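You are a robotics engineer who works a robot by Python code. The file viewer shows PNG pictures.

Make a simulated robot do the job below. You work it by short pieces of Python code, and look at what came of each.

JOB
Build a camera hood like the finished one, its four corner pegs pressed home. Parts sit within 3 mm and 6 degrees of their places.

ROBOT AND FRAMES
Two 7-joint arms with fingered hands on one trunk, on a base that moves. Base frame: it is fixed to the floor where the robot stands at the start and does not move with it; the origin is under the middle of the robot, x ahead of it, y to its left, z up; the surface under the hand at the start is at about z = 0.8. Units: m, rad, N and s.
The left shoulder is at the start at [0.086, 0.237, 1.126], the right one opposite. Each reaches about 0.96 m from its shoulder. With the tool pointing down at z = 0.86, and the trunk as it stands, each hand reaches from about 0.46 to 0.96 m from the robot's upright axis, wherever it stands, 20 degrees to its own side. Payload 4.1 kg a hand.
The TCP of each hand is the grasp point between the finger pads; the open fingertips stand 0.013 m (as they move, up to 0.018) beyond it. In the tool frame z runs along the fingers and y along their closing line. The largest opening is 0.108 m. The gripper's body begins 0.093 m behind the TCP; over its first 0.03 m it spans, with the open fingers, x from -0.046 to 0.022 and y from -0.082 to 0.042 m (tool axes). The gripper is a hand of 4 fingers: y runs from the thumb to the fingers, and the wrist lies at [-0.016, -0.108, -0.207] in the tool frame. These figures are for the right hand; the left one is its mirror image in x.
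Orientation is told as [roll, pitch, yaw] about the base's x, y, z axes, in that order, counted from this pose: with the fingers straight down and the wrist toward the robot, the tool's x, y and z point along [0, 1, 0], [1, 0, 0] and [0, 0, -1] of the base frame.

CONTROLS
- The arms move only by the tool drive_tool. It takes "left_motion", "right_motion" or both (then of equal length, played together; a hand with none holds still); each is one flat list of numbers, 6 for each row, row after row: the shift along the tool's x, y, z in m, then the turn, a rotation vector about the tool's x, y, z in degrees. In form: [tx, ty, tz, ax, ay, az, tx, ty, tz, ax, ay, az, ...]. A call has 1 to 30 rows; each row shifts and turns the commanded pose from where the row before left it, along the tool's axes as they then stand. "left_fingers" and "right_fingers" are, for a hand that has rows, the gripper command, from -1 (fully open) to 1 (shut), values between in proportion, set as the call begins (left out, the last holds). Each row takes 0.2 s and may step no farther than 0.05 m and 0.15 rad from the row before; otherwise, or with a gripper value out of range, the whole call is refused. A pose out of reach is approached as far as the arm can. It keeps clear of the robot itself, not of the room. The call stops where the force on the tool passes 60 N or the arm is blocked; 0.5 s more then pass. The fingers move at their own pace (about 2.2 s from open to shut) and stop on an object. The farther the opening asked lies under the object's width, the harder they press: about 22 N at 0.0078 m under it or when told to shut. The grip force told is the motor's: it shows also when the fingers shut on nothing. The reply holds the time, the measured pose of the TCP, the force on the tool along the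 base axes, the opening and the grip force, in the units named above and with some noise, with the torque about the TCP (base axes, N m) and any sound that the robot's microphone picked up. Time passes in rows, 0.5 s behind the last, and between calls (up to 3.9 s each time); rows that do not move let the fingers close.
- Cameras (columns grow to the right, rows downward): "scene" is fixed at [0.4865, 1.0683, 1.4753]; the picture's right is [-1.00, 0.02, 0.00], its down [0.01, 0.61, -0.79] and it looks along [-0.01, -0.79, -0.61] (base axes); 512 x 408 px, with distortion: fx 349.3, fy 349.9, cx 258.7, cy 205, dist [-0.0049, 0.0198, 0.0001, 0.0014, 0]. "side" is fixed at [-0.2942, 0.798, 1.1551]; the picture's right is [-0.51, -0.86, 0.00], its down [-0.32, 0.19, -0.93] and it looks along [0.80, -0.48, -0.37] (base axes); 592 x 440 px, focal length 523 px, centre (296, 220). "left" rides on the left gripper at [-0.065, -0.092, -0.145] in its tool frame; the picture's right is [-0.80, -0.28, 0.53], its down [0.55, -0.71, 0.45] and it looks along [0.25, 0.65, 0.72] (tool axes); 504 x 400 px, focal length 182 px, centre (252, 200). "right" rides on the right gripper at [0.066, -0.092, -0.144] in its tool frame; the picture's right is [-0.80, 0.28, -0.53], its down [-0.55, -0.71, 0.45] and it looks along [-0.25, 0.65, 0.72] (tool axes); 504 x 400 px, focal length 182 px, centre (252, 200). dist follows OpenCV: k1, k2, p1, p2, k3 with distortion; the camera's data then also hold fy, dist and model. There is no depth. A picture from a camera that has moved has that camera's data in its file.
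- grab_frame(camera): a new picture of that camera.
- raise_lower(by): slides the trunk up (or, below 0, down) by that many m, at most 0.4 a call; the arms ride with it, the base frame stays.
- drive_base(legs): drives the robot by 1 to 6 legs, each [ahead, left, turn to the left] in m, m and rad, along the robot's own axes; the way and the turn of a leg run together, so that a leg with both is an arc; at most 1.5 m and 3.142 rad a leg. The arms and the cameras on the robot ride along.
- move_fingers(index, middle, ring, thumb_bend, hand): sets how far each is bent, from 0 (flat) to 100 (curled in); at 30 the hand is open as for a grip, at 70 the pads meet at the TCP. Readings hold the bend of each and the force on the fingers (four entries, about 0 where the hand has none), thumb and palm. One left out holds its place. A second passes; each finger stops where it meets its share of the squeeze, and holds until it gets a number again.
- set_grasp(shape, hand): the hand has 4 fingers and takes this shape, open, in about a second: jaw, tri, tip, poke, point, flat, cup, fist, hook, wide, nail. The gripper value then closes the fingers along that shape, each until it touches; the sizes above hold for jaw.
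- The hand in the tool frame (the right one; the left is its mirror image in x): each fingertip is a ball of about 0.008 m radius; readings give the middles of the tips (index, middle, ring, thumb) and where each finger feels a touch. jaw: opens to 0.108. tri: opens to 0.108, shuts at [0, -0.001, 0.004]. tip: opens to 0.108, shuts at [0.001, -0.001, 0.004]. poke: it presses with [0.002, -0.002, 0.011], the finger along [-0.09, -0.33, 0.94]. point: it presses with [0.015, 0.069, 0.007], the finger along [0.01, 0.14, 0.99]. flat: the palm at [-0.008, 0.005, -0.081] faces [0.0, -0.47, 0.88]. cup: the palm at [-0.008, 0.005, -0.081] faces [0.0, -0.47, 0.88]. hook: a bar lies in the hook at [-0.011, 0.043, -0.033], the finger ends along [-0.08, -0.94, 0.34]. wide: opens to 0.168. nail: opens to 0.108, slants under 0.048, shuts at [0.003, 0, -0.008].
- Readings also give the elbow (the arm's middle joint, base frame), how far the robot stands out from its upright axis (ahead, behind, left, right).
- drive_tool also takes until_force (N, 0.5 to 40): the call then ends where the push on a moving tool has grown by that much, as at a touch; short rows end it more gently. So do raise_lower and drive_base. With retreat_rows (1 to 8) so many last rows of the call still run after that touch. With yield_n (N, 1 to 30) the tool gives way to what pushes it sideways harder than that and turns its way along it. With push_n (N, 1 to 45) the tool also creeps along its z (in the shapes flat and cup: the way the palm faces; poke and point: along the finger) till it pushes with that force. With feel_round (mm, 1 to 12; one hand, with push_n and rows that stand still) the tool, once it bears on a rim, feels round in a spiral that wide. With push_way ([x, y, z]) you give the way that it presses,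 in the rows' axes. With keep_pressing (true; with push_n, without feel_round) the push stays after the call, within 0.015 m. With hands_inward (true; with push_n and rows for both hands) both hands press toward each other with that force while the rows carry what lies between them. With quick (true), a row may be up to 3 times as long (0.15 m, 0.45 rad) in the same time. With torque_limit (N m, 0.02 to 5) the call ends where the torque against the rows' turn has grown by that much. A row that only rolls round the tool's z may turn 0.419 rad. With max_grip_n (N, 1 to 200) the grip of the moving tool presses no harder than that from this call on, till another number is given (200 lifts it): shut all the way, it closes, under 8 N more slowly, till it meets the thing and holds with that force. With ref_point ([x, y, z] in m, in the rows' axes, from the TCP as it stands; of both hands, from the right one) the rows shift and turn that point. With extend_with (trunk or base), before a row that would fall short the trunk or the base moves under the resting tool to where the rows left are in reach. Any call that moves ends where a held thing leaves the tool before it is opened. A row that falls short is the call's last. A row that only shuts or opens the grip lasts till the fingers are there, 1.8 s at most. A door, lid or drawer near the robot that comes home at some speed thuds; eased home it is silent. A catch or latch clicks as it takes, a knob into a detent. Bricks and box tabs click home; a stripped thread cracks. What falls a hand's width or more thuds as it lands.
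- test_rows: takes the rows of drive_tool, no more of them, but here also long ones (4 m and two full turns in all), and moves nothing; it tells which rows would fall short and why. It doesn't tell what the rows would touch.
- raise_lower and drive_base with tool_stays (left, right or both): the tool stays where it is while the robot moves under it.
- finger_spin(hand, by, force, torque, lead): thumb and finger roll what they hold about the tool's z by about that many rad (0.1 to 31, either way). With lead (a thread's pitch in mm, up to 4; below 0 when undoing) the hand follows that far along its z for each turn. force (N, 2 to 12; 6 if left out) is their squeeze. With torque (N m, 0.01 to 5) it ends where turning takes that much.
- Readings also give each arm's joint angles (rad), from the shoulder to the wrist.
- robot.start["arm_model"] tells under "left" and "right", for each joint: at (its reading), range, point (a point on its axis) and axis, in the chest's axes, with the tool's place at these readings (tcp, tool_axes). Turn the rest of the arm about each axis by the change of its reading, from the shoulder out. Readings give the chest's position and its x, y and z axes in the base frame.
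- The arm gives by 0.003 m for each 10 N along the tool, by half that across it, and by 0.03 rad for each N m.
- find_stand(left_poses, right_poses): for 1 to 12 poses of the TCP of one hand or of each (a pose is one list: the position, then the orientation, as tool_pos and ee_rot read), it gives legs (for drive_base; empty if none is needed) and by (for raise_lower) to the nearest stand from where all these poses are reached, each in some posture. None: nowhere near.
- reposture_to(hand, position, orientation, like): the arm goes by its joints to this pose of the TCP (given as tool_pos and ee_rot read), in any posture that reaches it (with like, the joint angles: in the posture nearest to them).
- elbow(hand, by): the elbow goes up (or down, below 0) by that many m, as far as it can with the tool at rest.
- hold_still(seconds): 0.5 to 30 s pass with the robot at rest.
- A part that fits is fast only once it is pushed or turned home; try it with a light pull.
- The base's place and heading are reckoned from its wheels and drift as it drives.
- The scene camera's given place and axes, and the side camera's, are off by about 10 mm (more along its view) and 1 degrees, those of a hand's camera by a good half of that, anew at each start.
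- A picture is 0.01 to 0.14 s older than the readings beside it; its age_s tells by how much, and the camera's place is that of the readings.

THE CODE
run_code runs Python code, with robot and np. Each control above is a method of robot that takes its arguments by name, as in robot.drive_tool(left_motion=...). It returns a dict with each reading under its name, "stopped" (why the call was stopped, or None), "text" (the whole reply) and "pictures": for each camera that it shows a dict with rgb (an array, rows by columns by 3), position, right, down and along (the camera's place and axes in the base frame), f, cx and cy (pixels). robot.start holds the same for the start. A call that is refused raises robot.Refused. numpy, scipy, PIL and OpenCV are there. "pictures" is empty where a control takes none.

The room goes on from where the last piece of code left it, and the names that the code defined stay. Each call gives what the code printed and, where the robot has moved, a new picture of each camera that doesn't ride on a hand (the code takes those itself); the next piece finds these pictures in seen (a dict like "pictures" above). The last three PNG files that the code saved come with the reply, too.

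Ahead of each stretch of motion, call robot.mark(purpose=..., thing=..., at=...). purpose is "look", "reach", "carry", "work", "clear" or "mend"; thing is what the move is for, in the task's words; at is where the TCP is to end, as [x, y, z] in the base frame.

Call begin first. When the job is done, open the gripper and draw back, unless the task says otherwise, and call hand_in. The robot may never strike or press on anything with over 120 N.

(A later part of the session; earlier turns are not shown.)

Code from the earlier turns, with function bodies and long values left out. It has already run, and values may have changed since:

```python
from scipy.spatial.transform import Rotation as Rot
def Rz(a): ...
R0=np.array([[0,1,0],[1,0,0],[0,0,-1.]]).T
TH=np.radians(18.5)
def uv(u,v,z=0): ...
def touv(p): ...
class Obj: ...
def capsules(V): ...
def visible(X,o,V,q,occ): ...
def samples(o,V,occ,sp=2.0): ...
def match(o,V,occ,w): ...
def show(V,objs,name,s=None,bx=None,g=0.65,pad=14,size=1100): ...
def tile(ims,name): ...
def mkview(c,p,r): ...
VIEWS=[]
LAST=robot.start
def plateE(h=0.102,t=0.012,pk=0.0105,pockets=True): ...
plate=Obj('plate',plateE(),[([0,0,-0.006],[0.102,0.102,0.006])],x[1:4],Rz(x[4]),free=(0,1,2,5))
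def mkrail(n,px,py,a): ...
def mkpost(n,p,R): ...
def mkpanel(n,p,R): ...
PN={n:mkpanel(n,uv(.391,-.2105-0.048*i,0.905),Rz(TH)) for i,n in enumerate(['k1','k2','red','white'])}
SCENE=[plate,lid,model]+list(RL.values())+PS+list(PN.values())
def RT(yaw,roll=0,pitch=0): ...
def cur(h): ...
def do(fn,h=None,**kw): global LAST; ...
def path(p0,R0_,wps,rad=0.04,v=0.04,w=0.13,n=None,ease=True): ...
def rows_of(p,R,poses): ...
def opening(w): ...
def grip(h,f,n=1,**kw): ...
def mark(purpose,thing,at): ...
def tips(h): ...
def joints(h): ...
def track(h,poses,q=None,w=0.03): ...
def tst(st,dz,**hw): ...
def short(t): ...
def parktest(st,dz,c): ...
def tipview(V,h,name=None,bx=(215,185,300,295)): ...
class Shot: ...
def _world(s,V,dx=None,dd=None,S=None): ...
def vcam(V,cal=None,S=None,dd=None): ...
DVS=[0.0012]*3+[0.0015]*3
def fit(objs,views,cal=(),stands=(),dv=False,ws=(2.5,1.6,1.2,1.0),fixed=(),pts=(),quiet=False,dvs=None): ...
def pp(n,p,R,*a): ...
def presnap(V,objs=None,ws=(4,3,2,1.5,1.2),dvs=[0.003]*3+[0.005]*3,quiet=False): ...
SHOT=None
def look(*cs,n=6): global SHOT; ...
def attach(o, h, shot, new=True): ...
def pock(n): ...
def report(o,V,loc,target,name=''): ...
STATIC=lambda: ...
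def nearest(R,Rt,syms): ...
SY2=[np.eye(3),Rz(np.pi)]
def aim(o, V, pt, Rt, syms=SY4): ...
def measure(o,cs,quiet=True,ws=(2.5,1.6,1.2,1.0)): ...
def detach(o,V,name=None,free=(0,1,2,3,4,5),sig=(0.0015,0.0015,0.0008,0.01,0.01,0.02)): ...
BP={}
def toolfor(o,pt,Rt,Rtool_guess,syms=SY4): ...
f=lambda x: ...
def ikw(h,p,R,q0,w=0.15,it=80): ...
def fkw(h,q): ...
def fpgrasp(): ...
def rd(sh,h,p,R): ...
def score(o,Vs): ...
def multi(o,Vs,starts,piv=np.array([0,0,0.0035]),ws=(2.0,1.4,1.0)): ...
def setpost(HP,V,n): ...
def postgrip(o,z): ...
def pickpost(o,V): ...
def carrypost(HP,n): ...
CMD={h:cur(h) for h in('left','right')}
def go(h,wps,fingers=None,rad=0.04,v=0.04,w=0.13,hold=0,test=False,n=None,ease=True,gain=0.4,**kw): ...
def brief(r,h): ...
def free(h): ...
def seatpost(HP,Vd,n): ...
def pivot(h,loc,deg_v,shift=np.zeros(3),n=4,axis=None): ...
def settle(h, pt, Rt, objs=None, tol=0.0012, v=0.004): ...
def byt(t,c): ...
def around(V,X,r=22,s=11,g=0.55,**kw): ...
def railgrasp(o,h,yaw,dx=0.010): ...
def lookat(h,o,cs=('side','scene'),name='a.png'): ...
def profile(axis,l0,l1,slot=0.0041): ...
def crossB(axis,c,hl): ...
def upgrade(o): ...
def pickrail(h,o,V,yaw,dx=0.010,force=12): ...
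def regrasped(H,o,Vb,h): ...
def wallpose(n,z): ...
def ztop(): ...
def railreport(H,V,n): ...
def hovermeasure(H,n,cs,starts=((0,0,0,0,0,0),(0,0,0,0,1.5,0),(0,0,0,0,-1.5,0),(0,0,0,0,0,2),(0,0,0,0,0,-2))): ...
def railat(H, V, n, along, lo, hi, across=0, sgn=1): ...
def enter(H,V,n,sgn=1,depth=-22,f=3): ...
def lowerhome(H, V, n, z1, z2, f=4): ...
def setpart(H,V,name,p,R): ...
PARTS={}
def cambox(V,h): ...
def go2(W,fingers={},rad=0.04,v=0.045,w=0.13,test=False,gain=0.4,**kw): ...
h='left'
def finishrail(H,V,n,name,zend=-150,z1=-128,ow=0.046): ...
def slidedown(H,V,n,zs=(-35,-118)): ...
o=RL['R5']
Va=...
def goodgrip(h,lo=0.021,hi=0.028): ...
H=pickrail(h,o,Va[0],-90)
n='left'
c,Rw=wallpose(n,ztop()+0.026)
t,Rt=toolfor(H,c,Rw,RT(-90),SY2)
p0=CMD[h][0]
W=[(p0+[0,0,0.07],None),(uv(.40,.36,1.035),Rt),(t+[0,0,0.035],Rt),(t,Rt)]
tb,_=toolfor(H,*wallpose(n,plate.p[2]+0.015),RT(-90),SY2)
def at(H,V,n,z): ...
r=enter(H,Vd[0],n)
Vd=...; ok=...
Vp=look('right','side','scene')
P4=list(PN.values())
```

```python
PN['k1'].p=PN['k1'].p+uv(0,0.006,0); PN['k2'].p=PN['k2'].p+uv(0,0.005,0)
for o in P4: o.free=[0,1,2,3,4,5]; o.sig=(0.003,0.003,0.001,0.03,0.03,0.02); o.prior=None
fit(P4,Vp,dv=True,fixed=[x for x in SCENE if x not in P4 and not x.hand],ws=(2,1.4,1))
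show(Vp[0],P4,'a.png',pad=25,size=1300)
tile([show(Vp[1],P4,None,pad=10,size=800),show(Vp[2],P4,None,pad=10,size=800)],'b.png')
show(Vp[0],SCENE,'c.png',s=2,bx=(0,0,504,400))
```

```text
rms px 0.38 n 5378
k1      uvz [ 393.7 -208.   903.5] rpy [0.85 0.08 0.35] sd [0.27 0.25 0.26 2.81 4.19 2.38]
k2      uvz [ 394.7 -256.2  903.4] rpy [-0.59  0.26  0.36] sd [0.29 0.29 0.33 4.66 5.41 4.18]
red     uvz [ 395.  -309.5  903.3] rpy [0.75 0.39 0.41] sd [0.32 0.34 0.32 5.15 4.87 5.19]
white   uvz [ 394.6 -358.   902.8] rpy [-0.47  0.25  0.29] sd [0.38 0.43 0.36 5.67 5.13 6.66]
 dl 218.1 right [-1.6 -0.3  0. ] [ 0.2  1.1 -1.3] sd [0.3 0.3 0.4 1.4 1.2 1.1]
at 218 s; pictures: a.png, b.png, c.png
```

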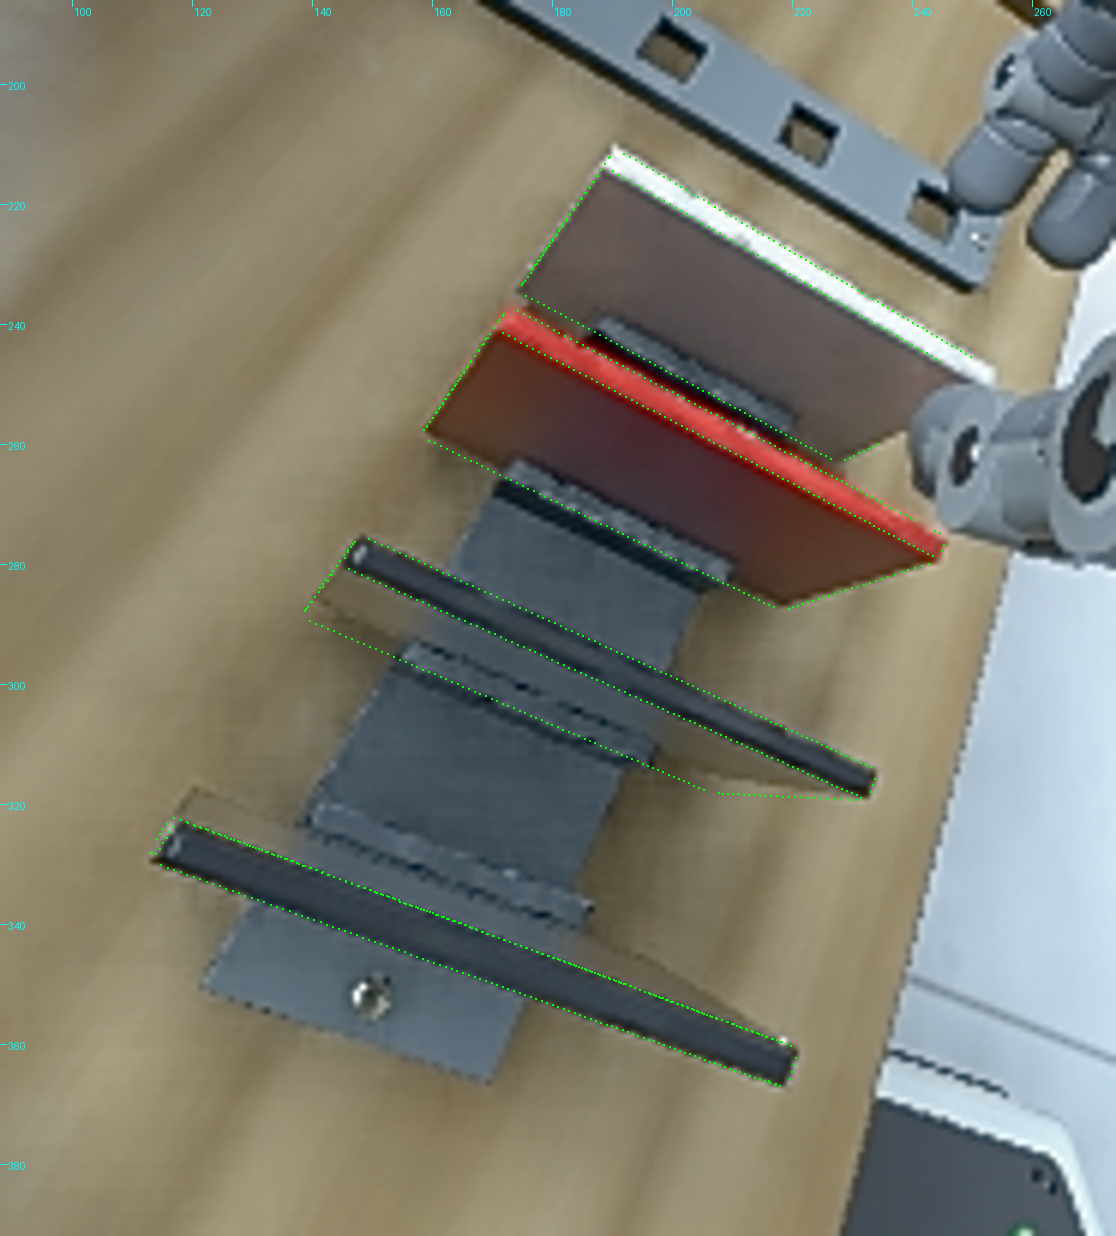

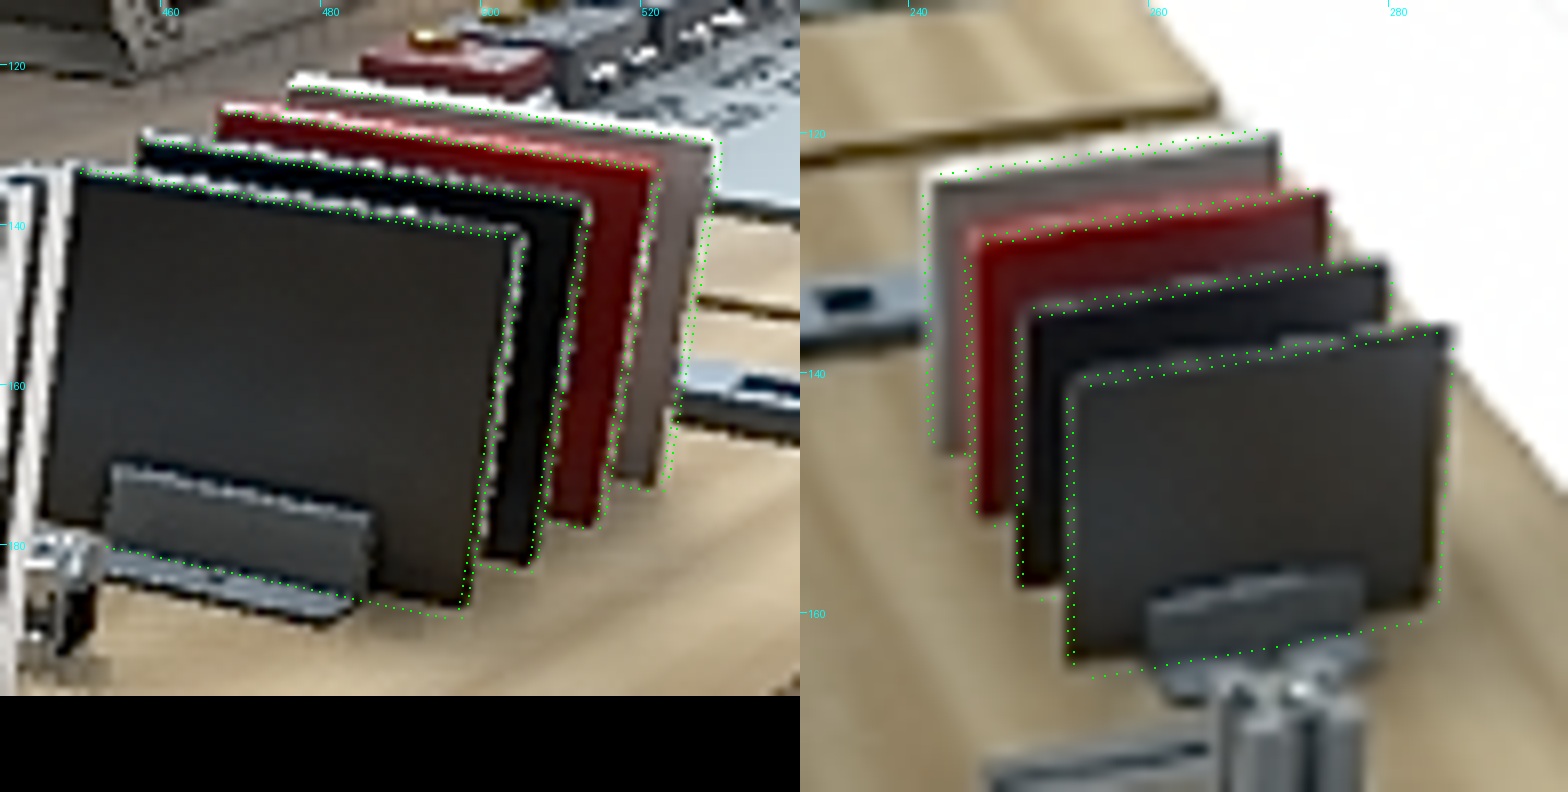

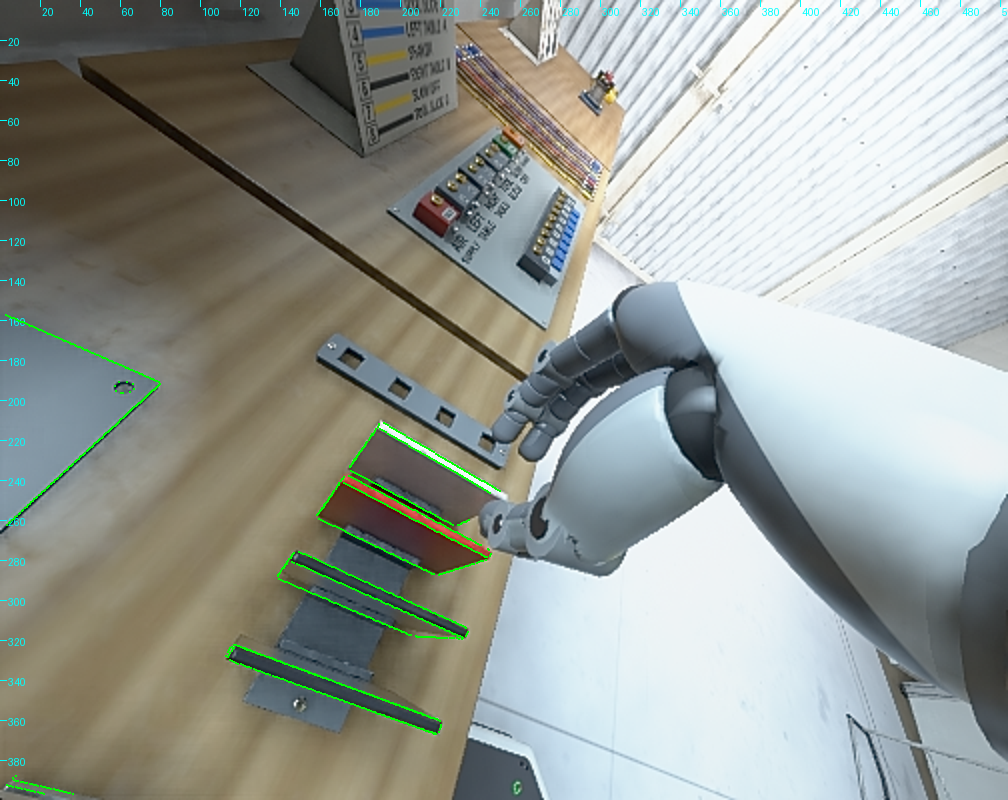

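```python
def pdims(o,w,t,hh):
    E=o.E.copy(); E[...,0]=np.sign(E[...,0])*w/2; E[...,1]=np.sign(E[...,1])*t/2; E[...,2]=np.where(E[...,2]<-0.01,-hh,0); o.E=E
    o.B=[(np.array([0,0,-hh/2]),np.array([w/2,t/2,hh/2]))]; o.dims=(w,t,hh)
S0=[(o.p.copy(),o.R.copy()) for o in P4]
for dims in [(0.122,0.006,0.1),(0.122,0.005,0.1),(0.122,0.004,0.1),(0.120,0.005,0.1),(0.124,0.005,0.1),(0.122,0.005,0.098),(0.122,0.005,0.096),(0.122,0.005,0.102)]:
    for o,(p,R) in zip(P4,S0): pdims(o,*dims); o.p=p.copy(); o.R=R.copy()
    fit(P4,Vp,ws=(1.4,1),quiet=True); print(dims,[round(float(score(o,Vp[:1])),1) for o in P4],[round(float(score(o,Vp[1:])),1) for o in P4])
for o,(p,R) in zip(P4,S0): pdims(o,0.122,0.005,0.1); o.p=p.copy(); o.R=R.copy()
fit(P4,Vp,ws=(1.4,1))
def panelgrasp(o,yaw=-90,depth=0.012):
    a=np.arctan2(o.R[1,0],o.R[0,0]); Rg=nearest(RT(yaw),Rz(a+np.pi/2)@R0,[np.eye(3),np.diag([-1,-1,1.])])
    return o.p+o.R@[0,0,-depth]-Rg@[0.0005,-0.001,0.0035],Rg
o=PN['red']; tg,Rg=panelgrasp(o); t,R=rd(Vp[0]['shot'],'right',tg,Rg)
p0=CMD['left'][0]
W={'left':[(p0+[0,0,0.185],None),(uv(.40,.47,1.03),RT(-90))],'right':[(t+[0,0,0.03],R)]}
ok=go2(W,test=True,rad=0.03); print(ok)
if ok:
    mark('reach','red panel',tg)
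    go2(W,{'right':opening(0.024)},rad=0.03,v=0.04); joints('left'); joints('right')
    h='right'; Va=look(h,'side','scene'); presnap(Va[0],quiet=True)
    fit([o],Va,dv=True,fixed=[x for x in SCENE if x is not o],ws=(2,1.4,1)); show(Va[0],P4,'a.png',pad=20); tips(h)
```

```text
(0.122, 0.006, 0.1) [57.5, 43.2, 49.4, 46.2] [63.0, 54.3, 52.4, 46.8]
(0.122, 0.005, 0.1) [37.5, 35.4, 45.2, 39.9] [63.1, 53.6, 53.0, 47.0]
(0.122, 0.004, 0.1) [41.8, 35.7, 40.3, 38.1] [64.7, 53.4, 53.9, 47.6]
(0.12, 0.005, 0.1) [37.5, 32.8, 44.4, 37.6] [61.8, 51.2, 52.3, 50.2]
(0.124, 0.005, 0.1) [37.8, 31.9, 40.6, 37.5] [67.1, 52.8, 50.0, 46.6]
(0.122, 0.005, 0.098) [37.5, 34.7, 46.2, 39.7] [61.9, 55.7, 51.8, 47.9]
(0.122, 0.005, 0.096) [37.6, 34.0, 46.6, 38.5] [64.4, 55.3, 51.6, 47.4]
(0.122, 0.005, 0.102) [37.7, 35.6, 47.5, 39.6] [61.5, 56.6, 50.8, 45.4]
rms px 0.47 n 1221
k1      uvz [ 393.7 -208.   903.4] rpy [0.64 0.08 0.55] sd [0.28 0.2  0.26 3.08 4.93 2.77]
k2      uvz [ 394.7 -256.1  903.4] rpy [-0.4   0.32  0.61] sd [0.26 0.22 0.31 4.69 5.5  4.47]
red     uvz [ 394.9 -309.1  903.2] rpy [0.85 0.29 0.59] sd [0.28 0.26 0.32 5.09 4.91 5.24]
white   uvz [ 394.6 -357.5  902.9] rpy [-0.47  0.27  0.33] sd [0.34 0.37 0.35 5.75 5.16 7.06]
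True
t221.8 left uvz [ 398.1  469.2 1031.2] rpy [  0.11   0.   -89.9 ] F [ 0.5 -0.7  0.3] T [ 0.02 -0.01  0.  ] open 44.5 grip 0.0
t221.8 right uvz [ 394.  -307.5  926.3] rpy [ -0.17  -0.34 -89.67] F [ 0.6  0.9 -0.7] T [ 0.02  0.   -0.02] open 23.6 grip 0.0
   lag left [-1.9 -0.8  1.2] [ 0.   -0.11  0.1 ]
   lag right [-2.   2.1  1.6] [-0.33  0.23 -0.34]
left q [ 1.356  1.621 -1.456  1.833  2.403 -1.119 -1.332] marg [1.61 0.94 1.11 0.68 0.46 0.89 1.67] elbow [0.089 0.639 1.345] chest [-0.1233, 0.0109, 1.2436] [-0.1294, 0.0093, 0.334]
right q [ 1.614  1.136 -1.976  1.892 -1.829  1.522 -0.463] marg [1.35 1.43 0.59 0.62 1.03 0.49 2.54] elbow [ 0.256 -0.434  1.342] chest [-0.1233, 0.0109, 1.2436] [-0.1294, 0.0093, 0.334]
rms px 0.39 n 6271
red     uvz [ 394.8 -309.2  903.4] rpy [-0.07  0.13  0.51] sd [0.29 0.29 0.33 3.93 4.29 4.5 ]
 dl 221.8 right [ 0.7 -1.   0.2] [1.2 0.3 0.9] sd [0.1 0.1 0.2 1.2 0.9 0.7]
[[8.3, 20.6, 3.9], [-8.5, 20.1, 4.3], [-27.2, -8.1, -59.1], [-1.9, -21.4, 2.7]] [0.1, 0.1, 0.0, 0.1, 0.1, 0.0] [61.0, 61.0, 95.0, 62.0]
at 222 s; pictures: scene, side, a.png
```

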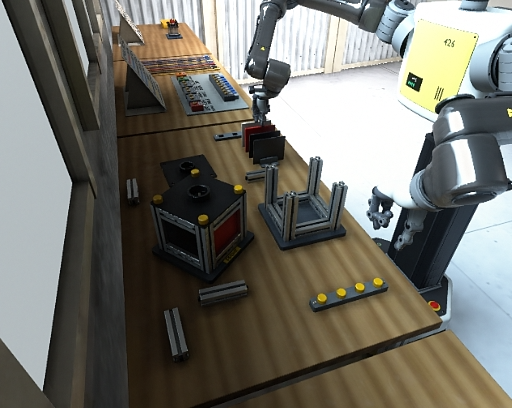

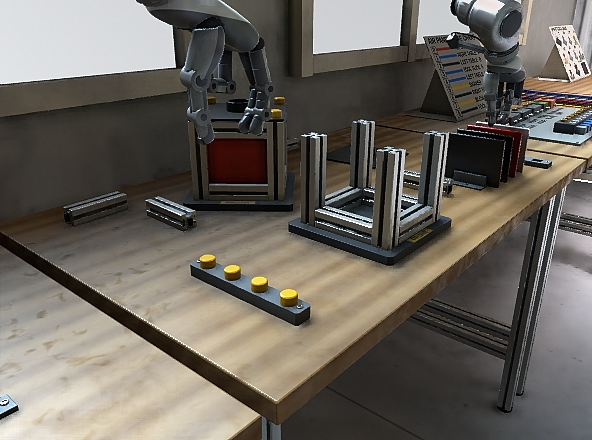

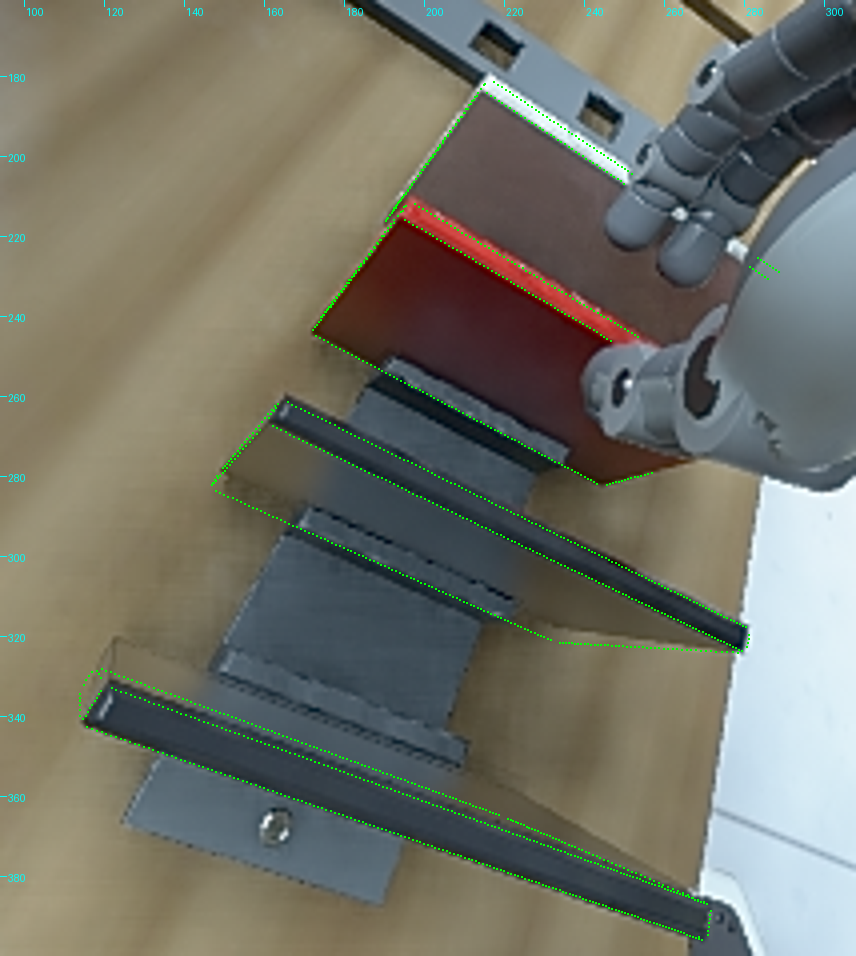

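```python
def pickpanel(h,o,V,tg,Rg,force=12):
    t,R=rd(V['shot'],h,tg,Rg)
    go(h,[(t+[0,0,0.012],R),(t,None)],v=0.011,rad=0.006)
    prev=SHOT; V2=look(h)[0]; SHOT.dl[h]=prev.dl[h].copy(); presnap(V2,quiet=True,ws=(2.5,1.6,1.2),dvs=[0.002]*6)
    t,R=SHOT.pose(h); e=tg-t; print('true err',np.round(touv(e)*1000,1))
    if abs(e[2])>0.003 or np.linalg.norm(e)>0.0035: go(h,[(CMD[h][0]+e,CMD[h][1])],v=0.004)
    grip(h,1.0,max_grip_n=force); tips(h); print(LAST.get(h+'_touch'))
    prev=SHOT; Vb=look(h); SHOT.dl[h]=prev.dl[h].copy(); presnap(Vb[0],[x for x in SCENE if x is not o],quiet=True,dvs=DVS,ws=(2,1.4))
    H=attach(o,h,SHOT); H.sig=(0.001,0.002,0.001,0.03,0.01,0.03); Vb[0]['objs']=list(SCENE)
    multi(H,Vb,[(0,dy,0,a,0,0) for dy in(-2,0,2) for a in(-1.5,0,1.5)]); show(Vb[0],[H],'a.png',pad=25); return H
tg,Rg=panelgrasp(o)
H=pickpanel(h,o,Va[0],tg,Rg)
```

```text
t223.3 right uvz [ 393.4 -310.3  896. ] rpy [ -0.17  -0.34 -89.67] F [-0.5  0.3  0. ] T [ 0.03 -0.    0.  ] open 23.6 grip 0.1
   lag [-0.1 -1.1  1.3] [-0.27  0.19 -0.13]
true err [ 1.3 -0.  -0.3]
t224.6 right uvz [ 393.2 -309.9  895.3] rpy [ -0.06  -0.34 -89.67] F [-0.3  1.   0.9] T [ 0.04 -0.03  0.  ] open 2.8 grip 9.1
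[[10.1, 7.4, 4.2], [-8.5, 8.2, 3.8], [-27.2, -8.1, -59.1], [0.2, -13.3, 3.3]] [1.3, 0.1, 0.0, 0.1, 1.4, 0.0] [69.0, 70.0, 95.0, 67.0]
[[0.0101, 0.0003, 0.0051], None, None, [-0.0002, -0.0056, 0.0027]]
scores [np.float64(50.2), np.float64(49.7), np.float64(36.4), np.float64(44.5), np.float64(51.1), np.float64(45.1), np.float64(39.1), np.float64(39.1), np.float64(43.2)]
in hand [ 2.1 -1.8 -8.9] turned [-0.56  0.02  0.81]
at 225 s; pictures: scene, side, a.png
```

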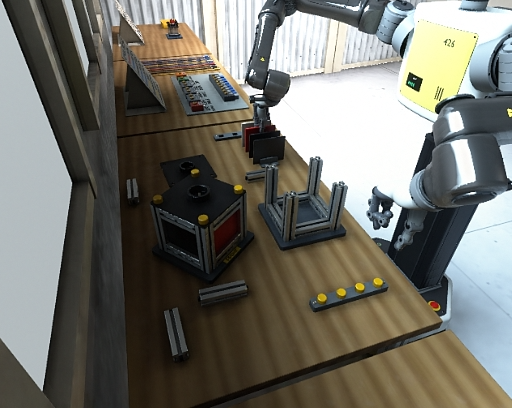

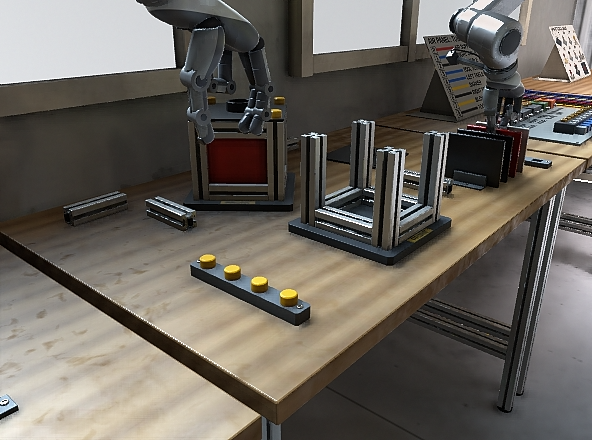

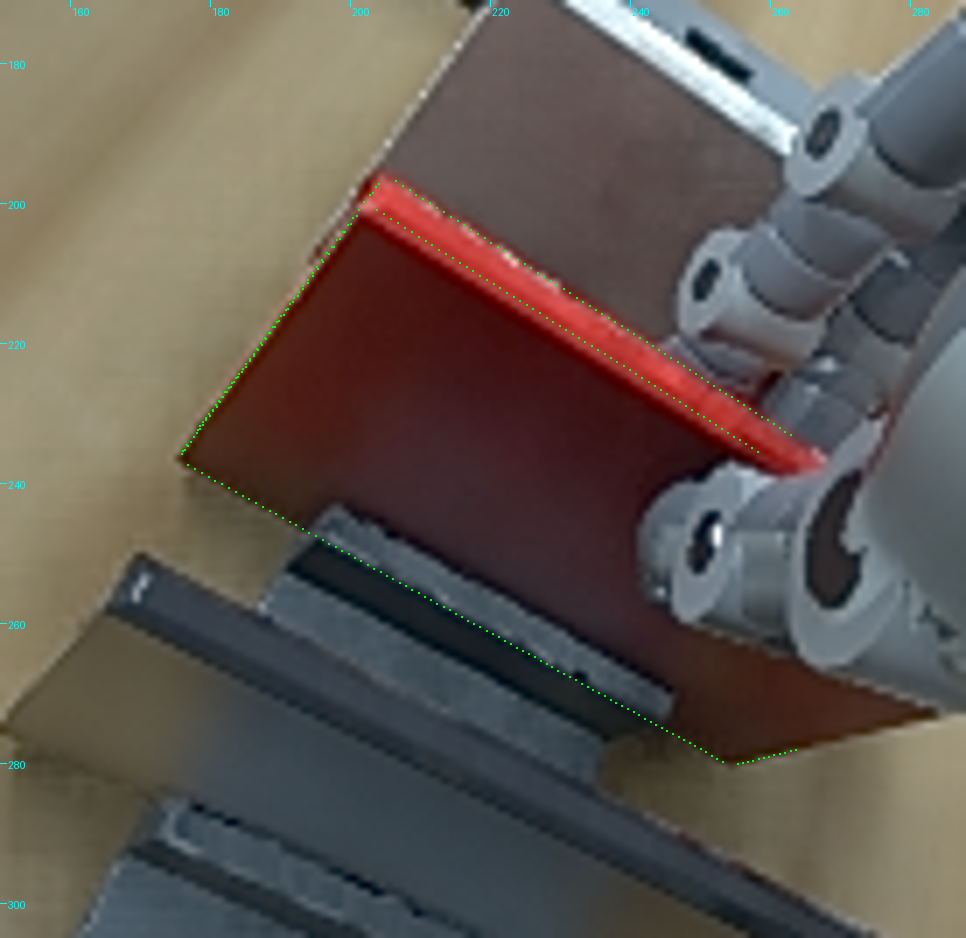

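```python
for x in P4+[H]: pdims(x,0.122,0.006,0.1)
H.p[1]=-0.0026
n='front'
def panelpose(n,zb):
    # zb: bottom edge over the post tops, m
    return wallpose(n,ztop()+zb+0.1)
t,Rt=toolfor(H,*panelpose(n,0.012),RT(0),SY2); tb,_=toolfor(H,*panelpose(n,-0.125),RT(0),SY2)
p0=CMD[h][0]
W=[(p0+[0,0,0.14],None),(uv(.37,-.08,1.10),RT(-40)),(t+[0,0,0.03],Rt),(t,Rt)]
print(touv(t),go(h,W+[(tb,None)],test=True,rad=0.025))
mark('carry','red panel',tb)
r=go(h,[(p0+[0,0,0.001],None),(p0+[0,0,0.035],None)],v=0.008,rad=0.0005); tips(h); print(LAST[h+'_touch'])
Vb=look(h,'side','scene'); presnap(Vb[0],quiet=True)
H.sig=(0.001,0.001,0.001,0.05,0.02,0.03)
multi(H,Vb,[(0,0,0,a,0,0) for a in(-4,-2,0,2,4)]); show(Vb[0],[H],'a.png',pad=25)
print(np.round(np.degrees(Rot.from_matrix(Rz(-TH)@H.world(Vb[0])[1]).as_euler('xyz')),2))
```

```text
[0.3513 0.1372 1.0683] True
t226.5 right uvz [ 393.6 -310.   930.9] rpy [ -0.17   0.   -89.55] F [ 0.3  0.1 -1.1] T [ 0.02 -0.02  0.02] open 0.0 grip 12.1
   lag [ 0.1 -0.4  0.7] [0.18 0.11 0.04]
[[9.0, 8.9, 3.2], [-8.7, 6.1, 4.9], [-28.3, -5.3, -71.1], [1.6, -10.6, 3.3]] [4.9, 7.0, 0.0, 0.0, 12.0, 0.0] [70.0, 70.0, 100.0, 69.0]
[[0.0095, 0.002, 0.0039], [-0.0087, 0.0008, 0.005], None, [0.0002, -0.0038, 0.003]]
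scores [np.float64(86.1), np.float64(88.6), np.float64(97.9), np.float64(98.2), np.float64(99.0)]
in hand [ 2.5 -0.9 -9.5] turned [3.77 1.33 0.26]
[ 3.63 -1.29 -0.45]
at 226 s; pictures: scene, side, a.png
```

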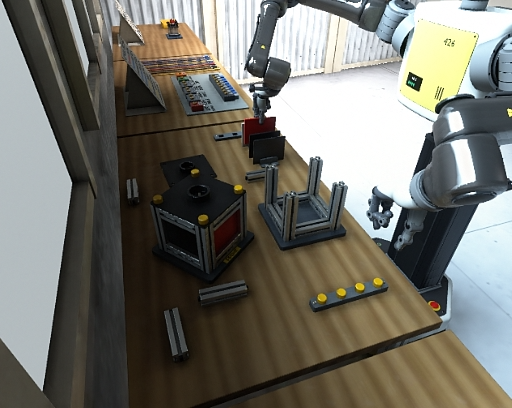

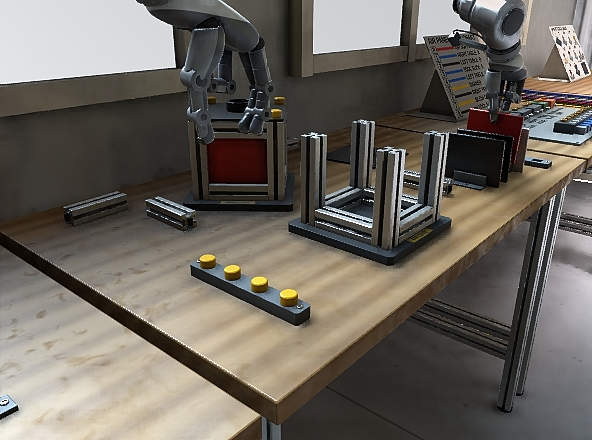

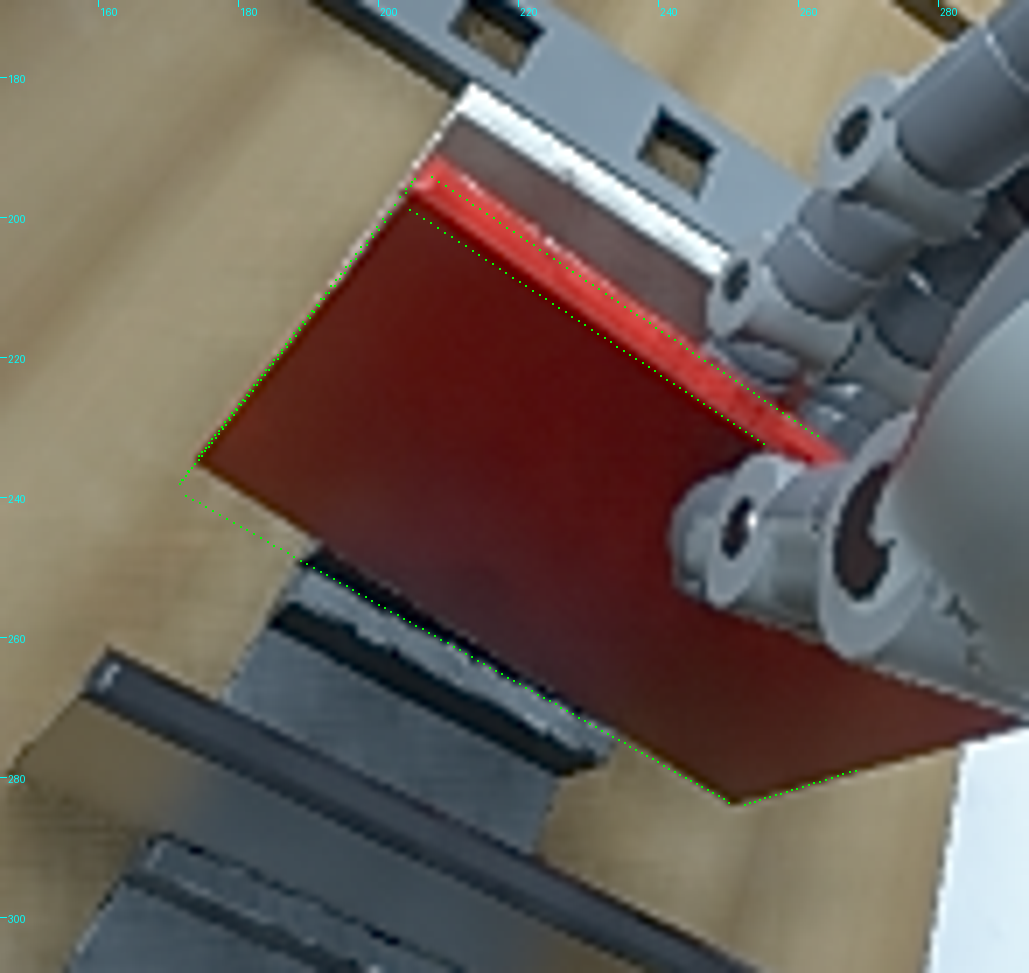

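```python
def panelreset(H):
    S=nearest(H.R,np.diag([1,-1,-1.]),SY2); H.R=S; H.p=np.array([H.p[0],-0.0012,H.p[2]])
def panelfit(H,Vs,rolls=(-4,-2,0,2,4),yaws=(-5,-2.5,0,2.5,5)):
    panelreset(H); H.sig=(0.001,0.001,0.001,0.05,0.02,0.05)
    multi(H,Vs[:1],[(0,0,0,a,0,b) for a in rolls for b in yaws],ws=(2.5,1.6,1.0))
    fit([H],Vs,ws=(1.6,1.2,1.0))
    print('attitude',np.round(np.degrees(Rot.from_matrix(Rz(-TH)@H.world(Vs[0])[1]).as_euler('xyz')),2))
print(H.R)
panelfit(H,Vb); show(Vb[0],[H],'a.png',pad=25)
```

```text
[[ 0.9996  0.0139 -0.0244]
 [ 0.0153 -0.9981  0.0599]
 [-0.0235 -0.0603 -0.9979]]
scores [np.float64(24.6), np.float64(25.8), np.float64(24.8), np.float64(44.3), np.float64(51.0), np.float64(25.6), np.float64(26.2), np.float64(30.9), np.float64(53.2), np.float64(51.7), np.float64(24.8), np.float64(27.1), np.float64(56.3), np.float64(57.3), np.float64(56.8), np.float64(36.7), np.float64(44.5), np.float64(54.4), np.float64(57.0), np.float64(56.8), np.float64(30.8), np.float64(45.4), np.float64(46.7), np.float64(53.3), np.float64(56.5)]
in hand [ 2.2 -0.7 -9.2] turned [1.96 1.5  3.28]
rms px 0.34 n 311
red in hand [ 2.  -0.7 -9.2] sd [0.18 0.29 0.3  4.11 3.2  4.61]
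attitude [ 2.26 -1.55 -2.82]
at 226 s; pictures: a.png
```

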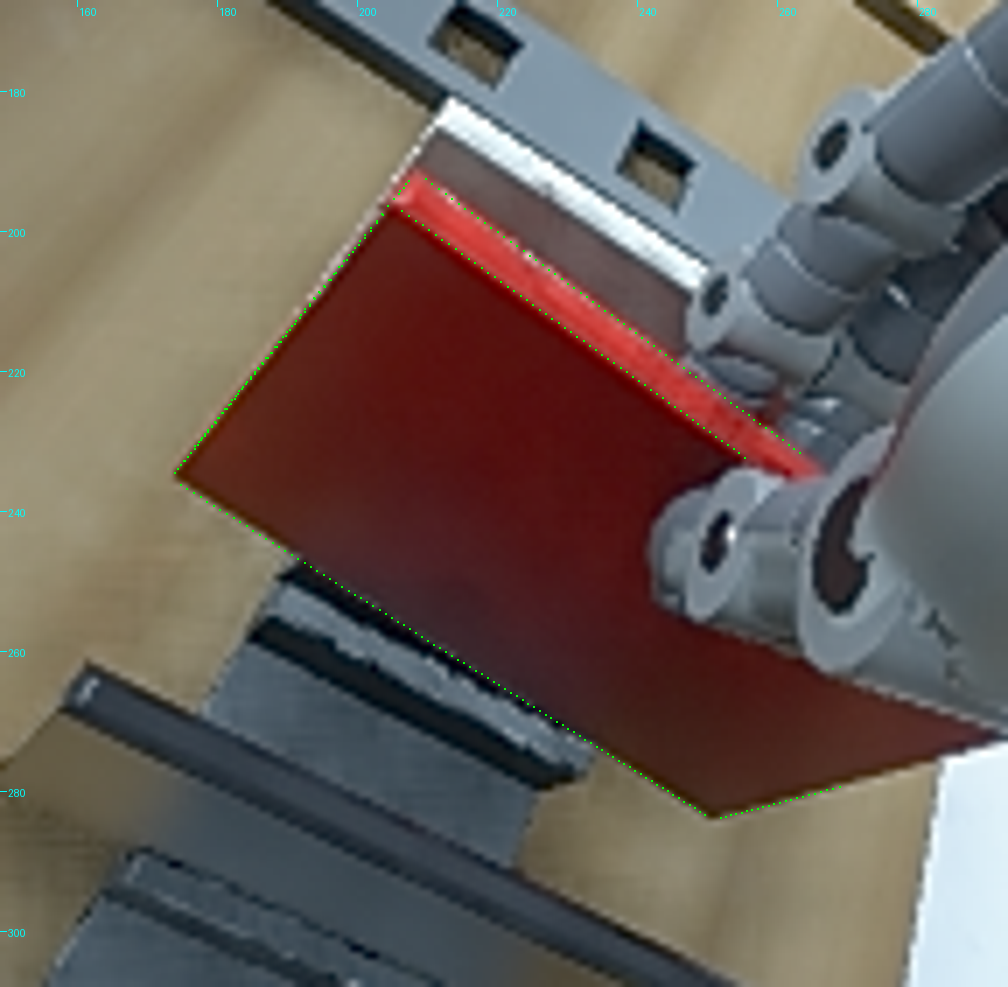

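```python
t,Rt=toolfor(H,*panelpose(n,0.012),RT(0),SY2); p0=CMD[h][0]
W=[(np.r_[p0[:2],1.04],None),(uv(.37,-.08,1.10),RT(-40)),(t+[0,0,0.03],Rt),(t,Rt)]
def panelreport(H,V,n):
    p,R=H.world(V); c,Rw=wallpose(n,ztop())
    if (Rz(-TH)@Rw)[0,0]+(Rz(-TH)@Rw)[1,0]<0: Rw=Rw@Rz(np.pi)
    R=nearest(Rw,R,SY2)
    print(n,'bottom corners (along,across,up) mm:',*[np.round(Rw.T@(p+R@[s*0.061,0,-0.1]-c-Rw@[s*0.061,0,0])*1000,1) for s in(-1,1)],'top',*[np.round(Rw.T@(p+R@[s*0.061,0,0]-c-Rw@[s*0.061,0,0])*1000,1) for s in(-1,1)])
ok=go(h,W,test=True,rad=0.025)
if ok:
    go(h,W,v=0.035,rad=0.025); joints(h); tips(h)
    Vd=hovermeasure(H,n,(h,'side','scene'),starts=[(0,0,0,a,0,b) for a in(-1.5,0,1.5) for b in(-2,0,2)]); panelreport(H,Vd[0],n)
```

```text
t231.5 right uvz [ 350.9  138.4 1069. ] rpy [-1.6  -2.12  3.72] F [-0.5 -0.2  0.2] T [ 0.    0.01 -0.03] open 0.0 grip 12.5
   lag [1.  1.3 0.8] [ 0.13 -0.12  0.04]
right q [ 2.026  0.461 -1.616  1.983 -1.899  1.36  -1.173] marg [0.94 0.86 0.95 0.53 0.96 0.65 1.83] elbow [ 0.32  -0.159  1.444] chest [-0.124, 0.0126, 1.2432] [-0.1294, 0.0093, 0.334]
[[9.2, 6.8, 4.0], [-7.8, 5.6, 3.9], [-28.3, -5.3, -71.1], [1.7, -10.9, 2.5]] [4.9, 6.5, 0.1, 0.0, 11.1, 0.1] [70.0, 70.0, 100.0, 69.0]
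scores [np.float64(126.0), np.float64(122.3), np.float64(107.7), np.float64(126.2), np.float64(127.7), np.float64(111.3), np.float64(124.0), np.float64(114.5), np.float64(109.4)]
in hand [  2.6  -2.  -10.2] turned [-0.62 -1.82  0.66]
rms px 0.39 n 7456
red in hand [  2.9  -2.3 -10.7] sd [0.2  0.23 0.26 3.02 3.42 2.88]
 dl 231.5 right [0.  0.4 0.5] [0.4 0.4 0.7] sd [0.1 0.1 0.2 0.4 0.6 0.3]
front bottom corners (along,across,up) mm: [-0.8 -0.3 16.9] [-0.9 -2.  12.9] top [  2.5   1.5 116.8] [  2.4  -0.2 112.8]
at 232 s; pictures: scene, side, a.png, b.png
```

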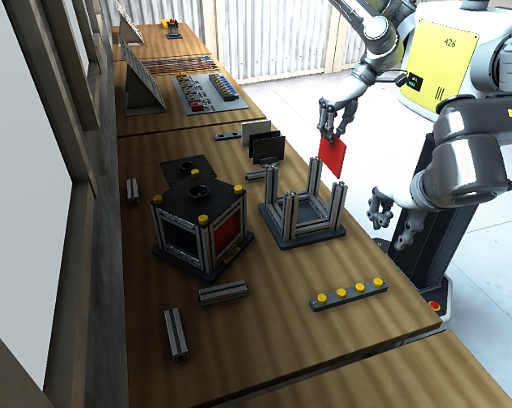

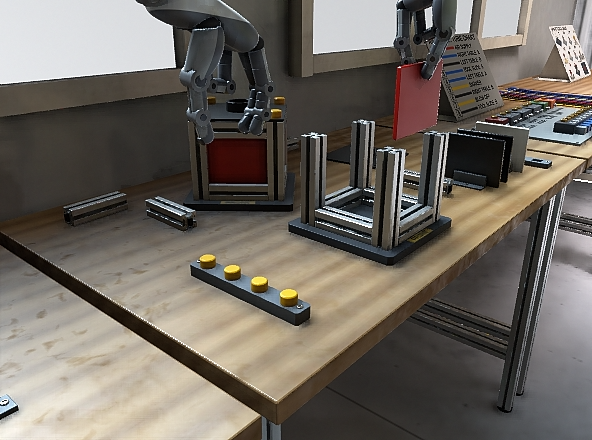

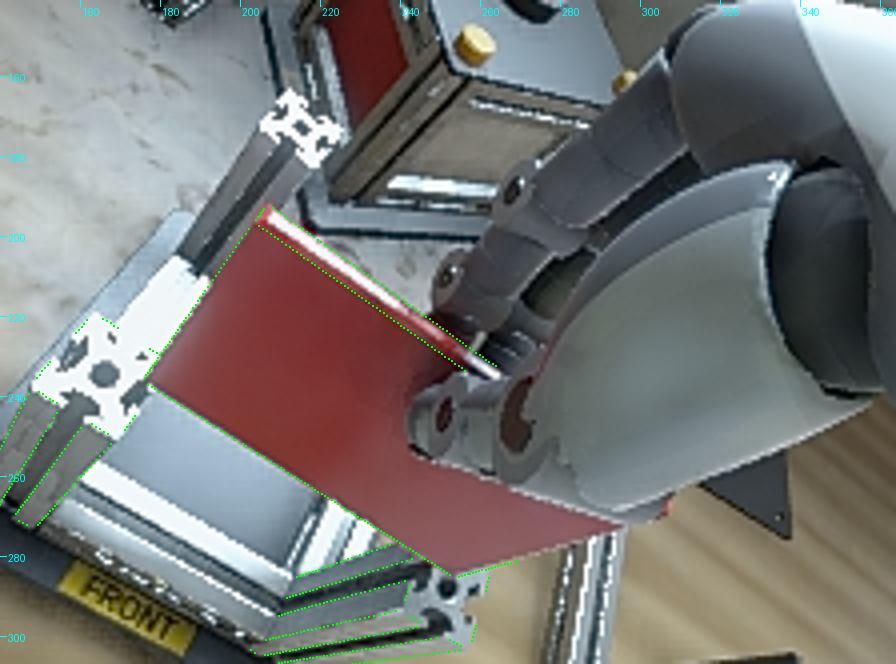

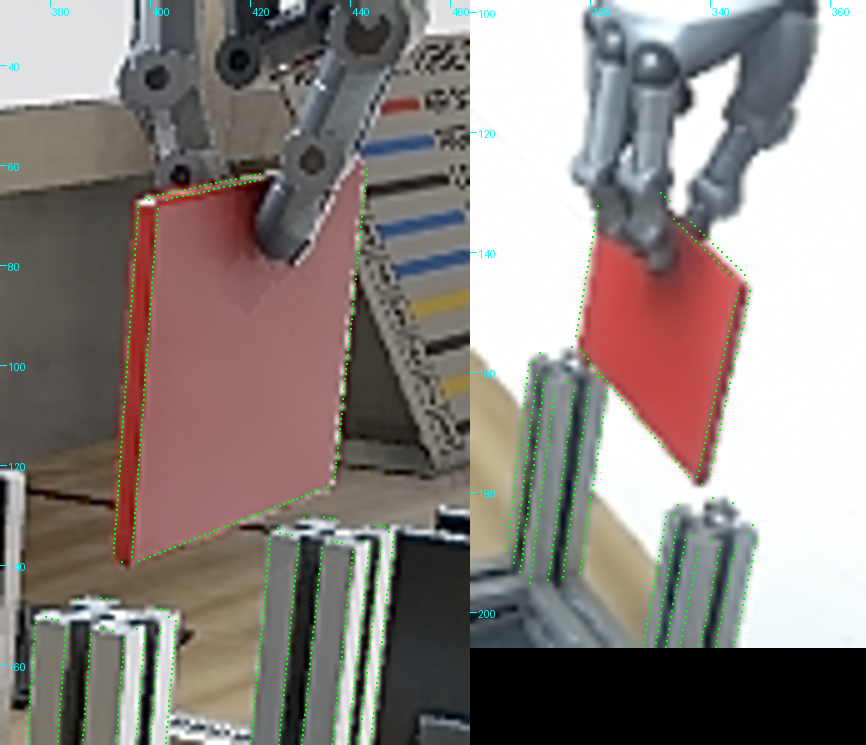

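```python
p_,R_=H.p.copy(),H.R.copy()
for dims in [(0.122,0.006,0.1),(0.120,0.006,0.1),(0.124,0.006,0.1),(0.122,0.006,0.098),(0.122,0.006,0.102),(0.120,0.006,0.102),(0.122,0.006,0.104),(0.122,0.005,0.102)]:
    pdims(H,*dims); H.p=p_.copy(); H.R=R_.copy(); fit([H],Vd,ws=(1.4,1),quiet=True)
    print(dims,[round(float(score(H,[V])),1) for V in Vd],np.round(H.p*1000,1),np.round(np.degrees(Rot.from_matrix(H.R@R_.T).as_rotvec()),2))
pdims(H,0.122,0.006,0.1); H.p=p_.copy(); H.R=R_.copy()
ps=[H,BP['FL'],BP['FR']]
show(Vd[0],ps,'a.png',s=8,bx=(140,185,300,310))
tile([show(Vd[1],ps,None,s=10,bx=(372,55,452,165)),show(Vd[2],ps,None,s=14,bx=(305,125,355,200))],'b.png')
```

```text
(0.122, 0.006, 0.1) [42.1, 49.0, 30.7] [  2.9  -2.3 -10.8] [-0.02 -0.03  0.01]
(0.12, 0.006, 0.1) [45.6, 47.8, 32.3] [  3.8  -2.6 -10.9] [-0.09 -0.05  0.26]
(0.124, 0.006, 0.1) [43.3, 48.0, 27.1] [  2.   -2.1 -10.7] [ 0.07 -0.02 -0.24]
(0.122, 0.006, 0.098) [41.2, 44.1, 27.7] [  2.8  -2.1 -10.4] [0.35 0.11 0.02]
(0.122, 0.006, 0.102) [41.8, 46.8, 26.6] [  2.9  -2.6 -11.1] [-0.43 -0.   -0.02]
(0.12, 0.006, 0.102) [41.8, 46.8, 30.1] [  3.8  -2.9 -11.2] [-0.38 -0.03  0.32]
(0.122, 0.006, 0.104) [37.7, 44.3, 24.1] [  2.9  -2.5 -11. ] [-0.45 -0.04 -0.14]
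(0.122, 0.005, 0.102) [55.9, 47.2, 31.8] [  2.8  -2.9 -11.1] [-0.38  0.05  0.04]
at 232 s; pictures: a.png, b.png
```

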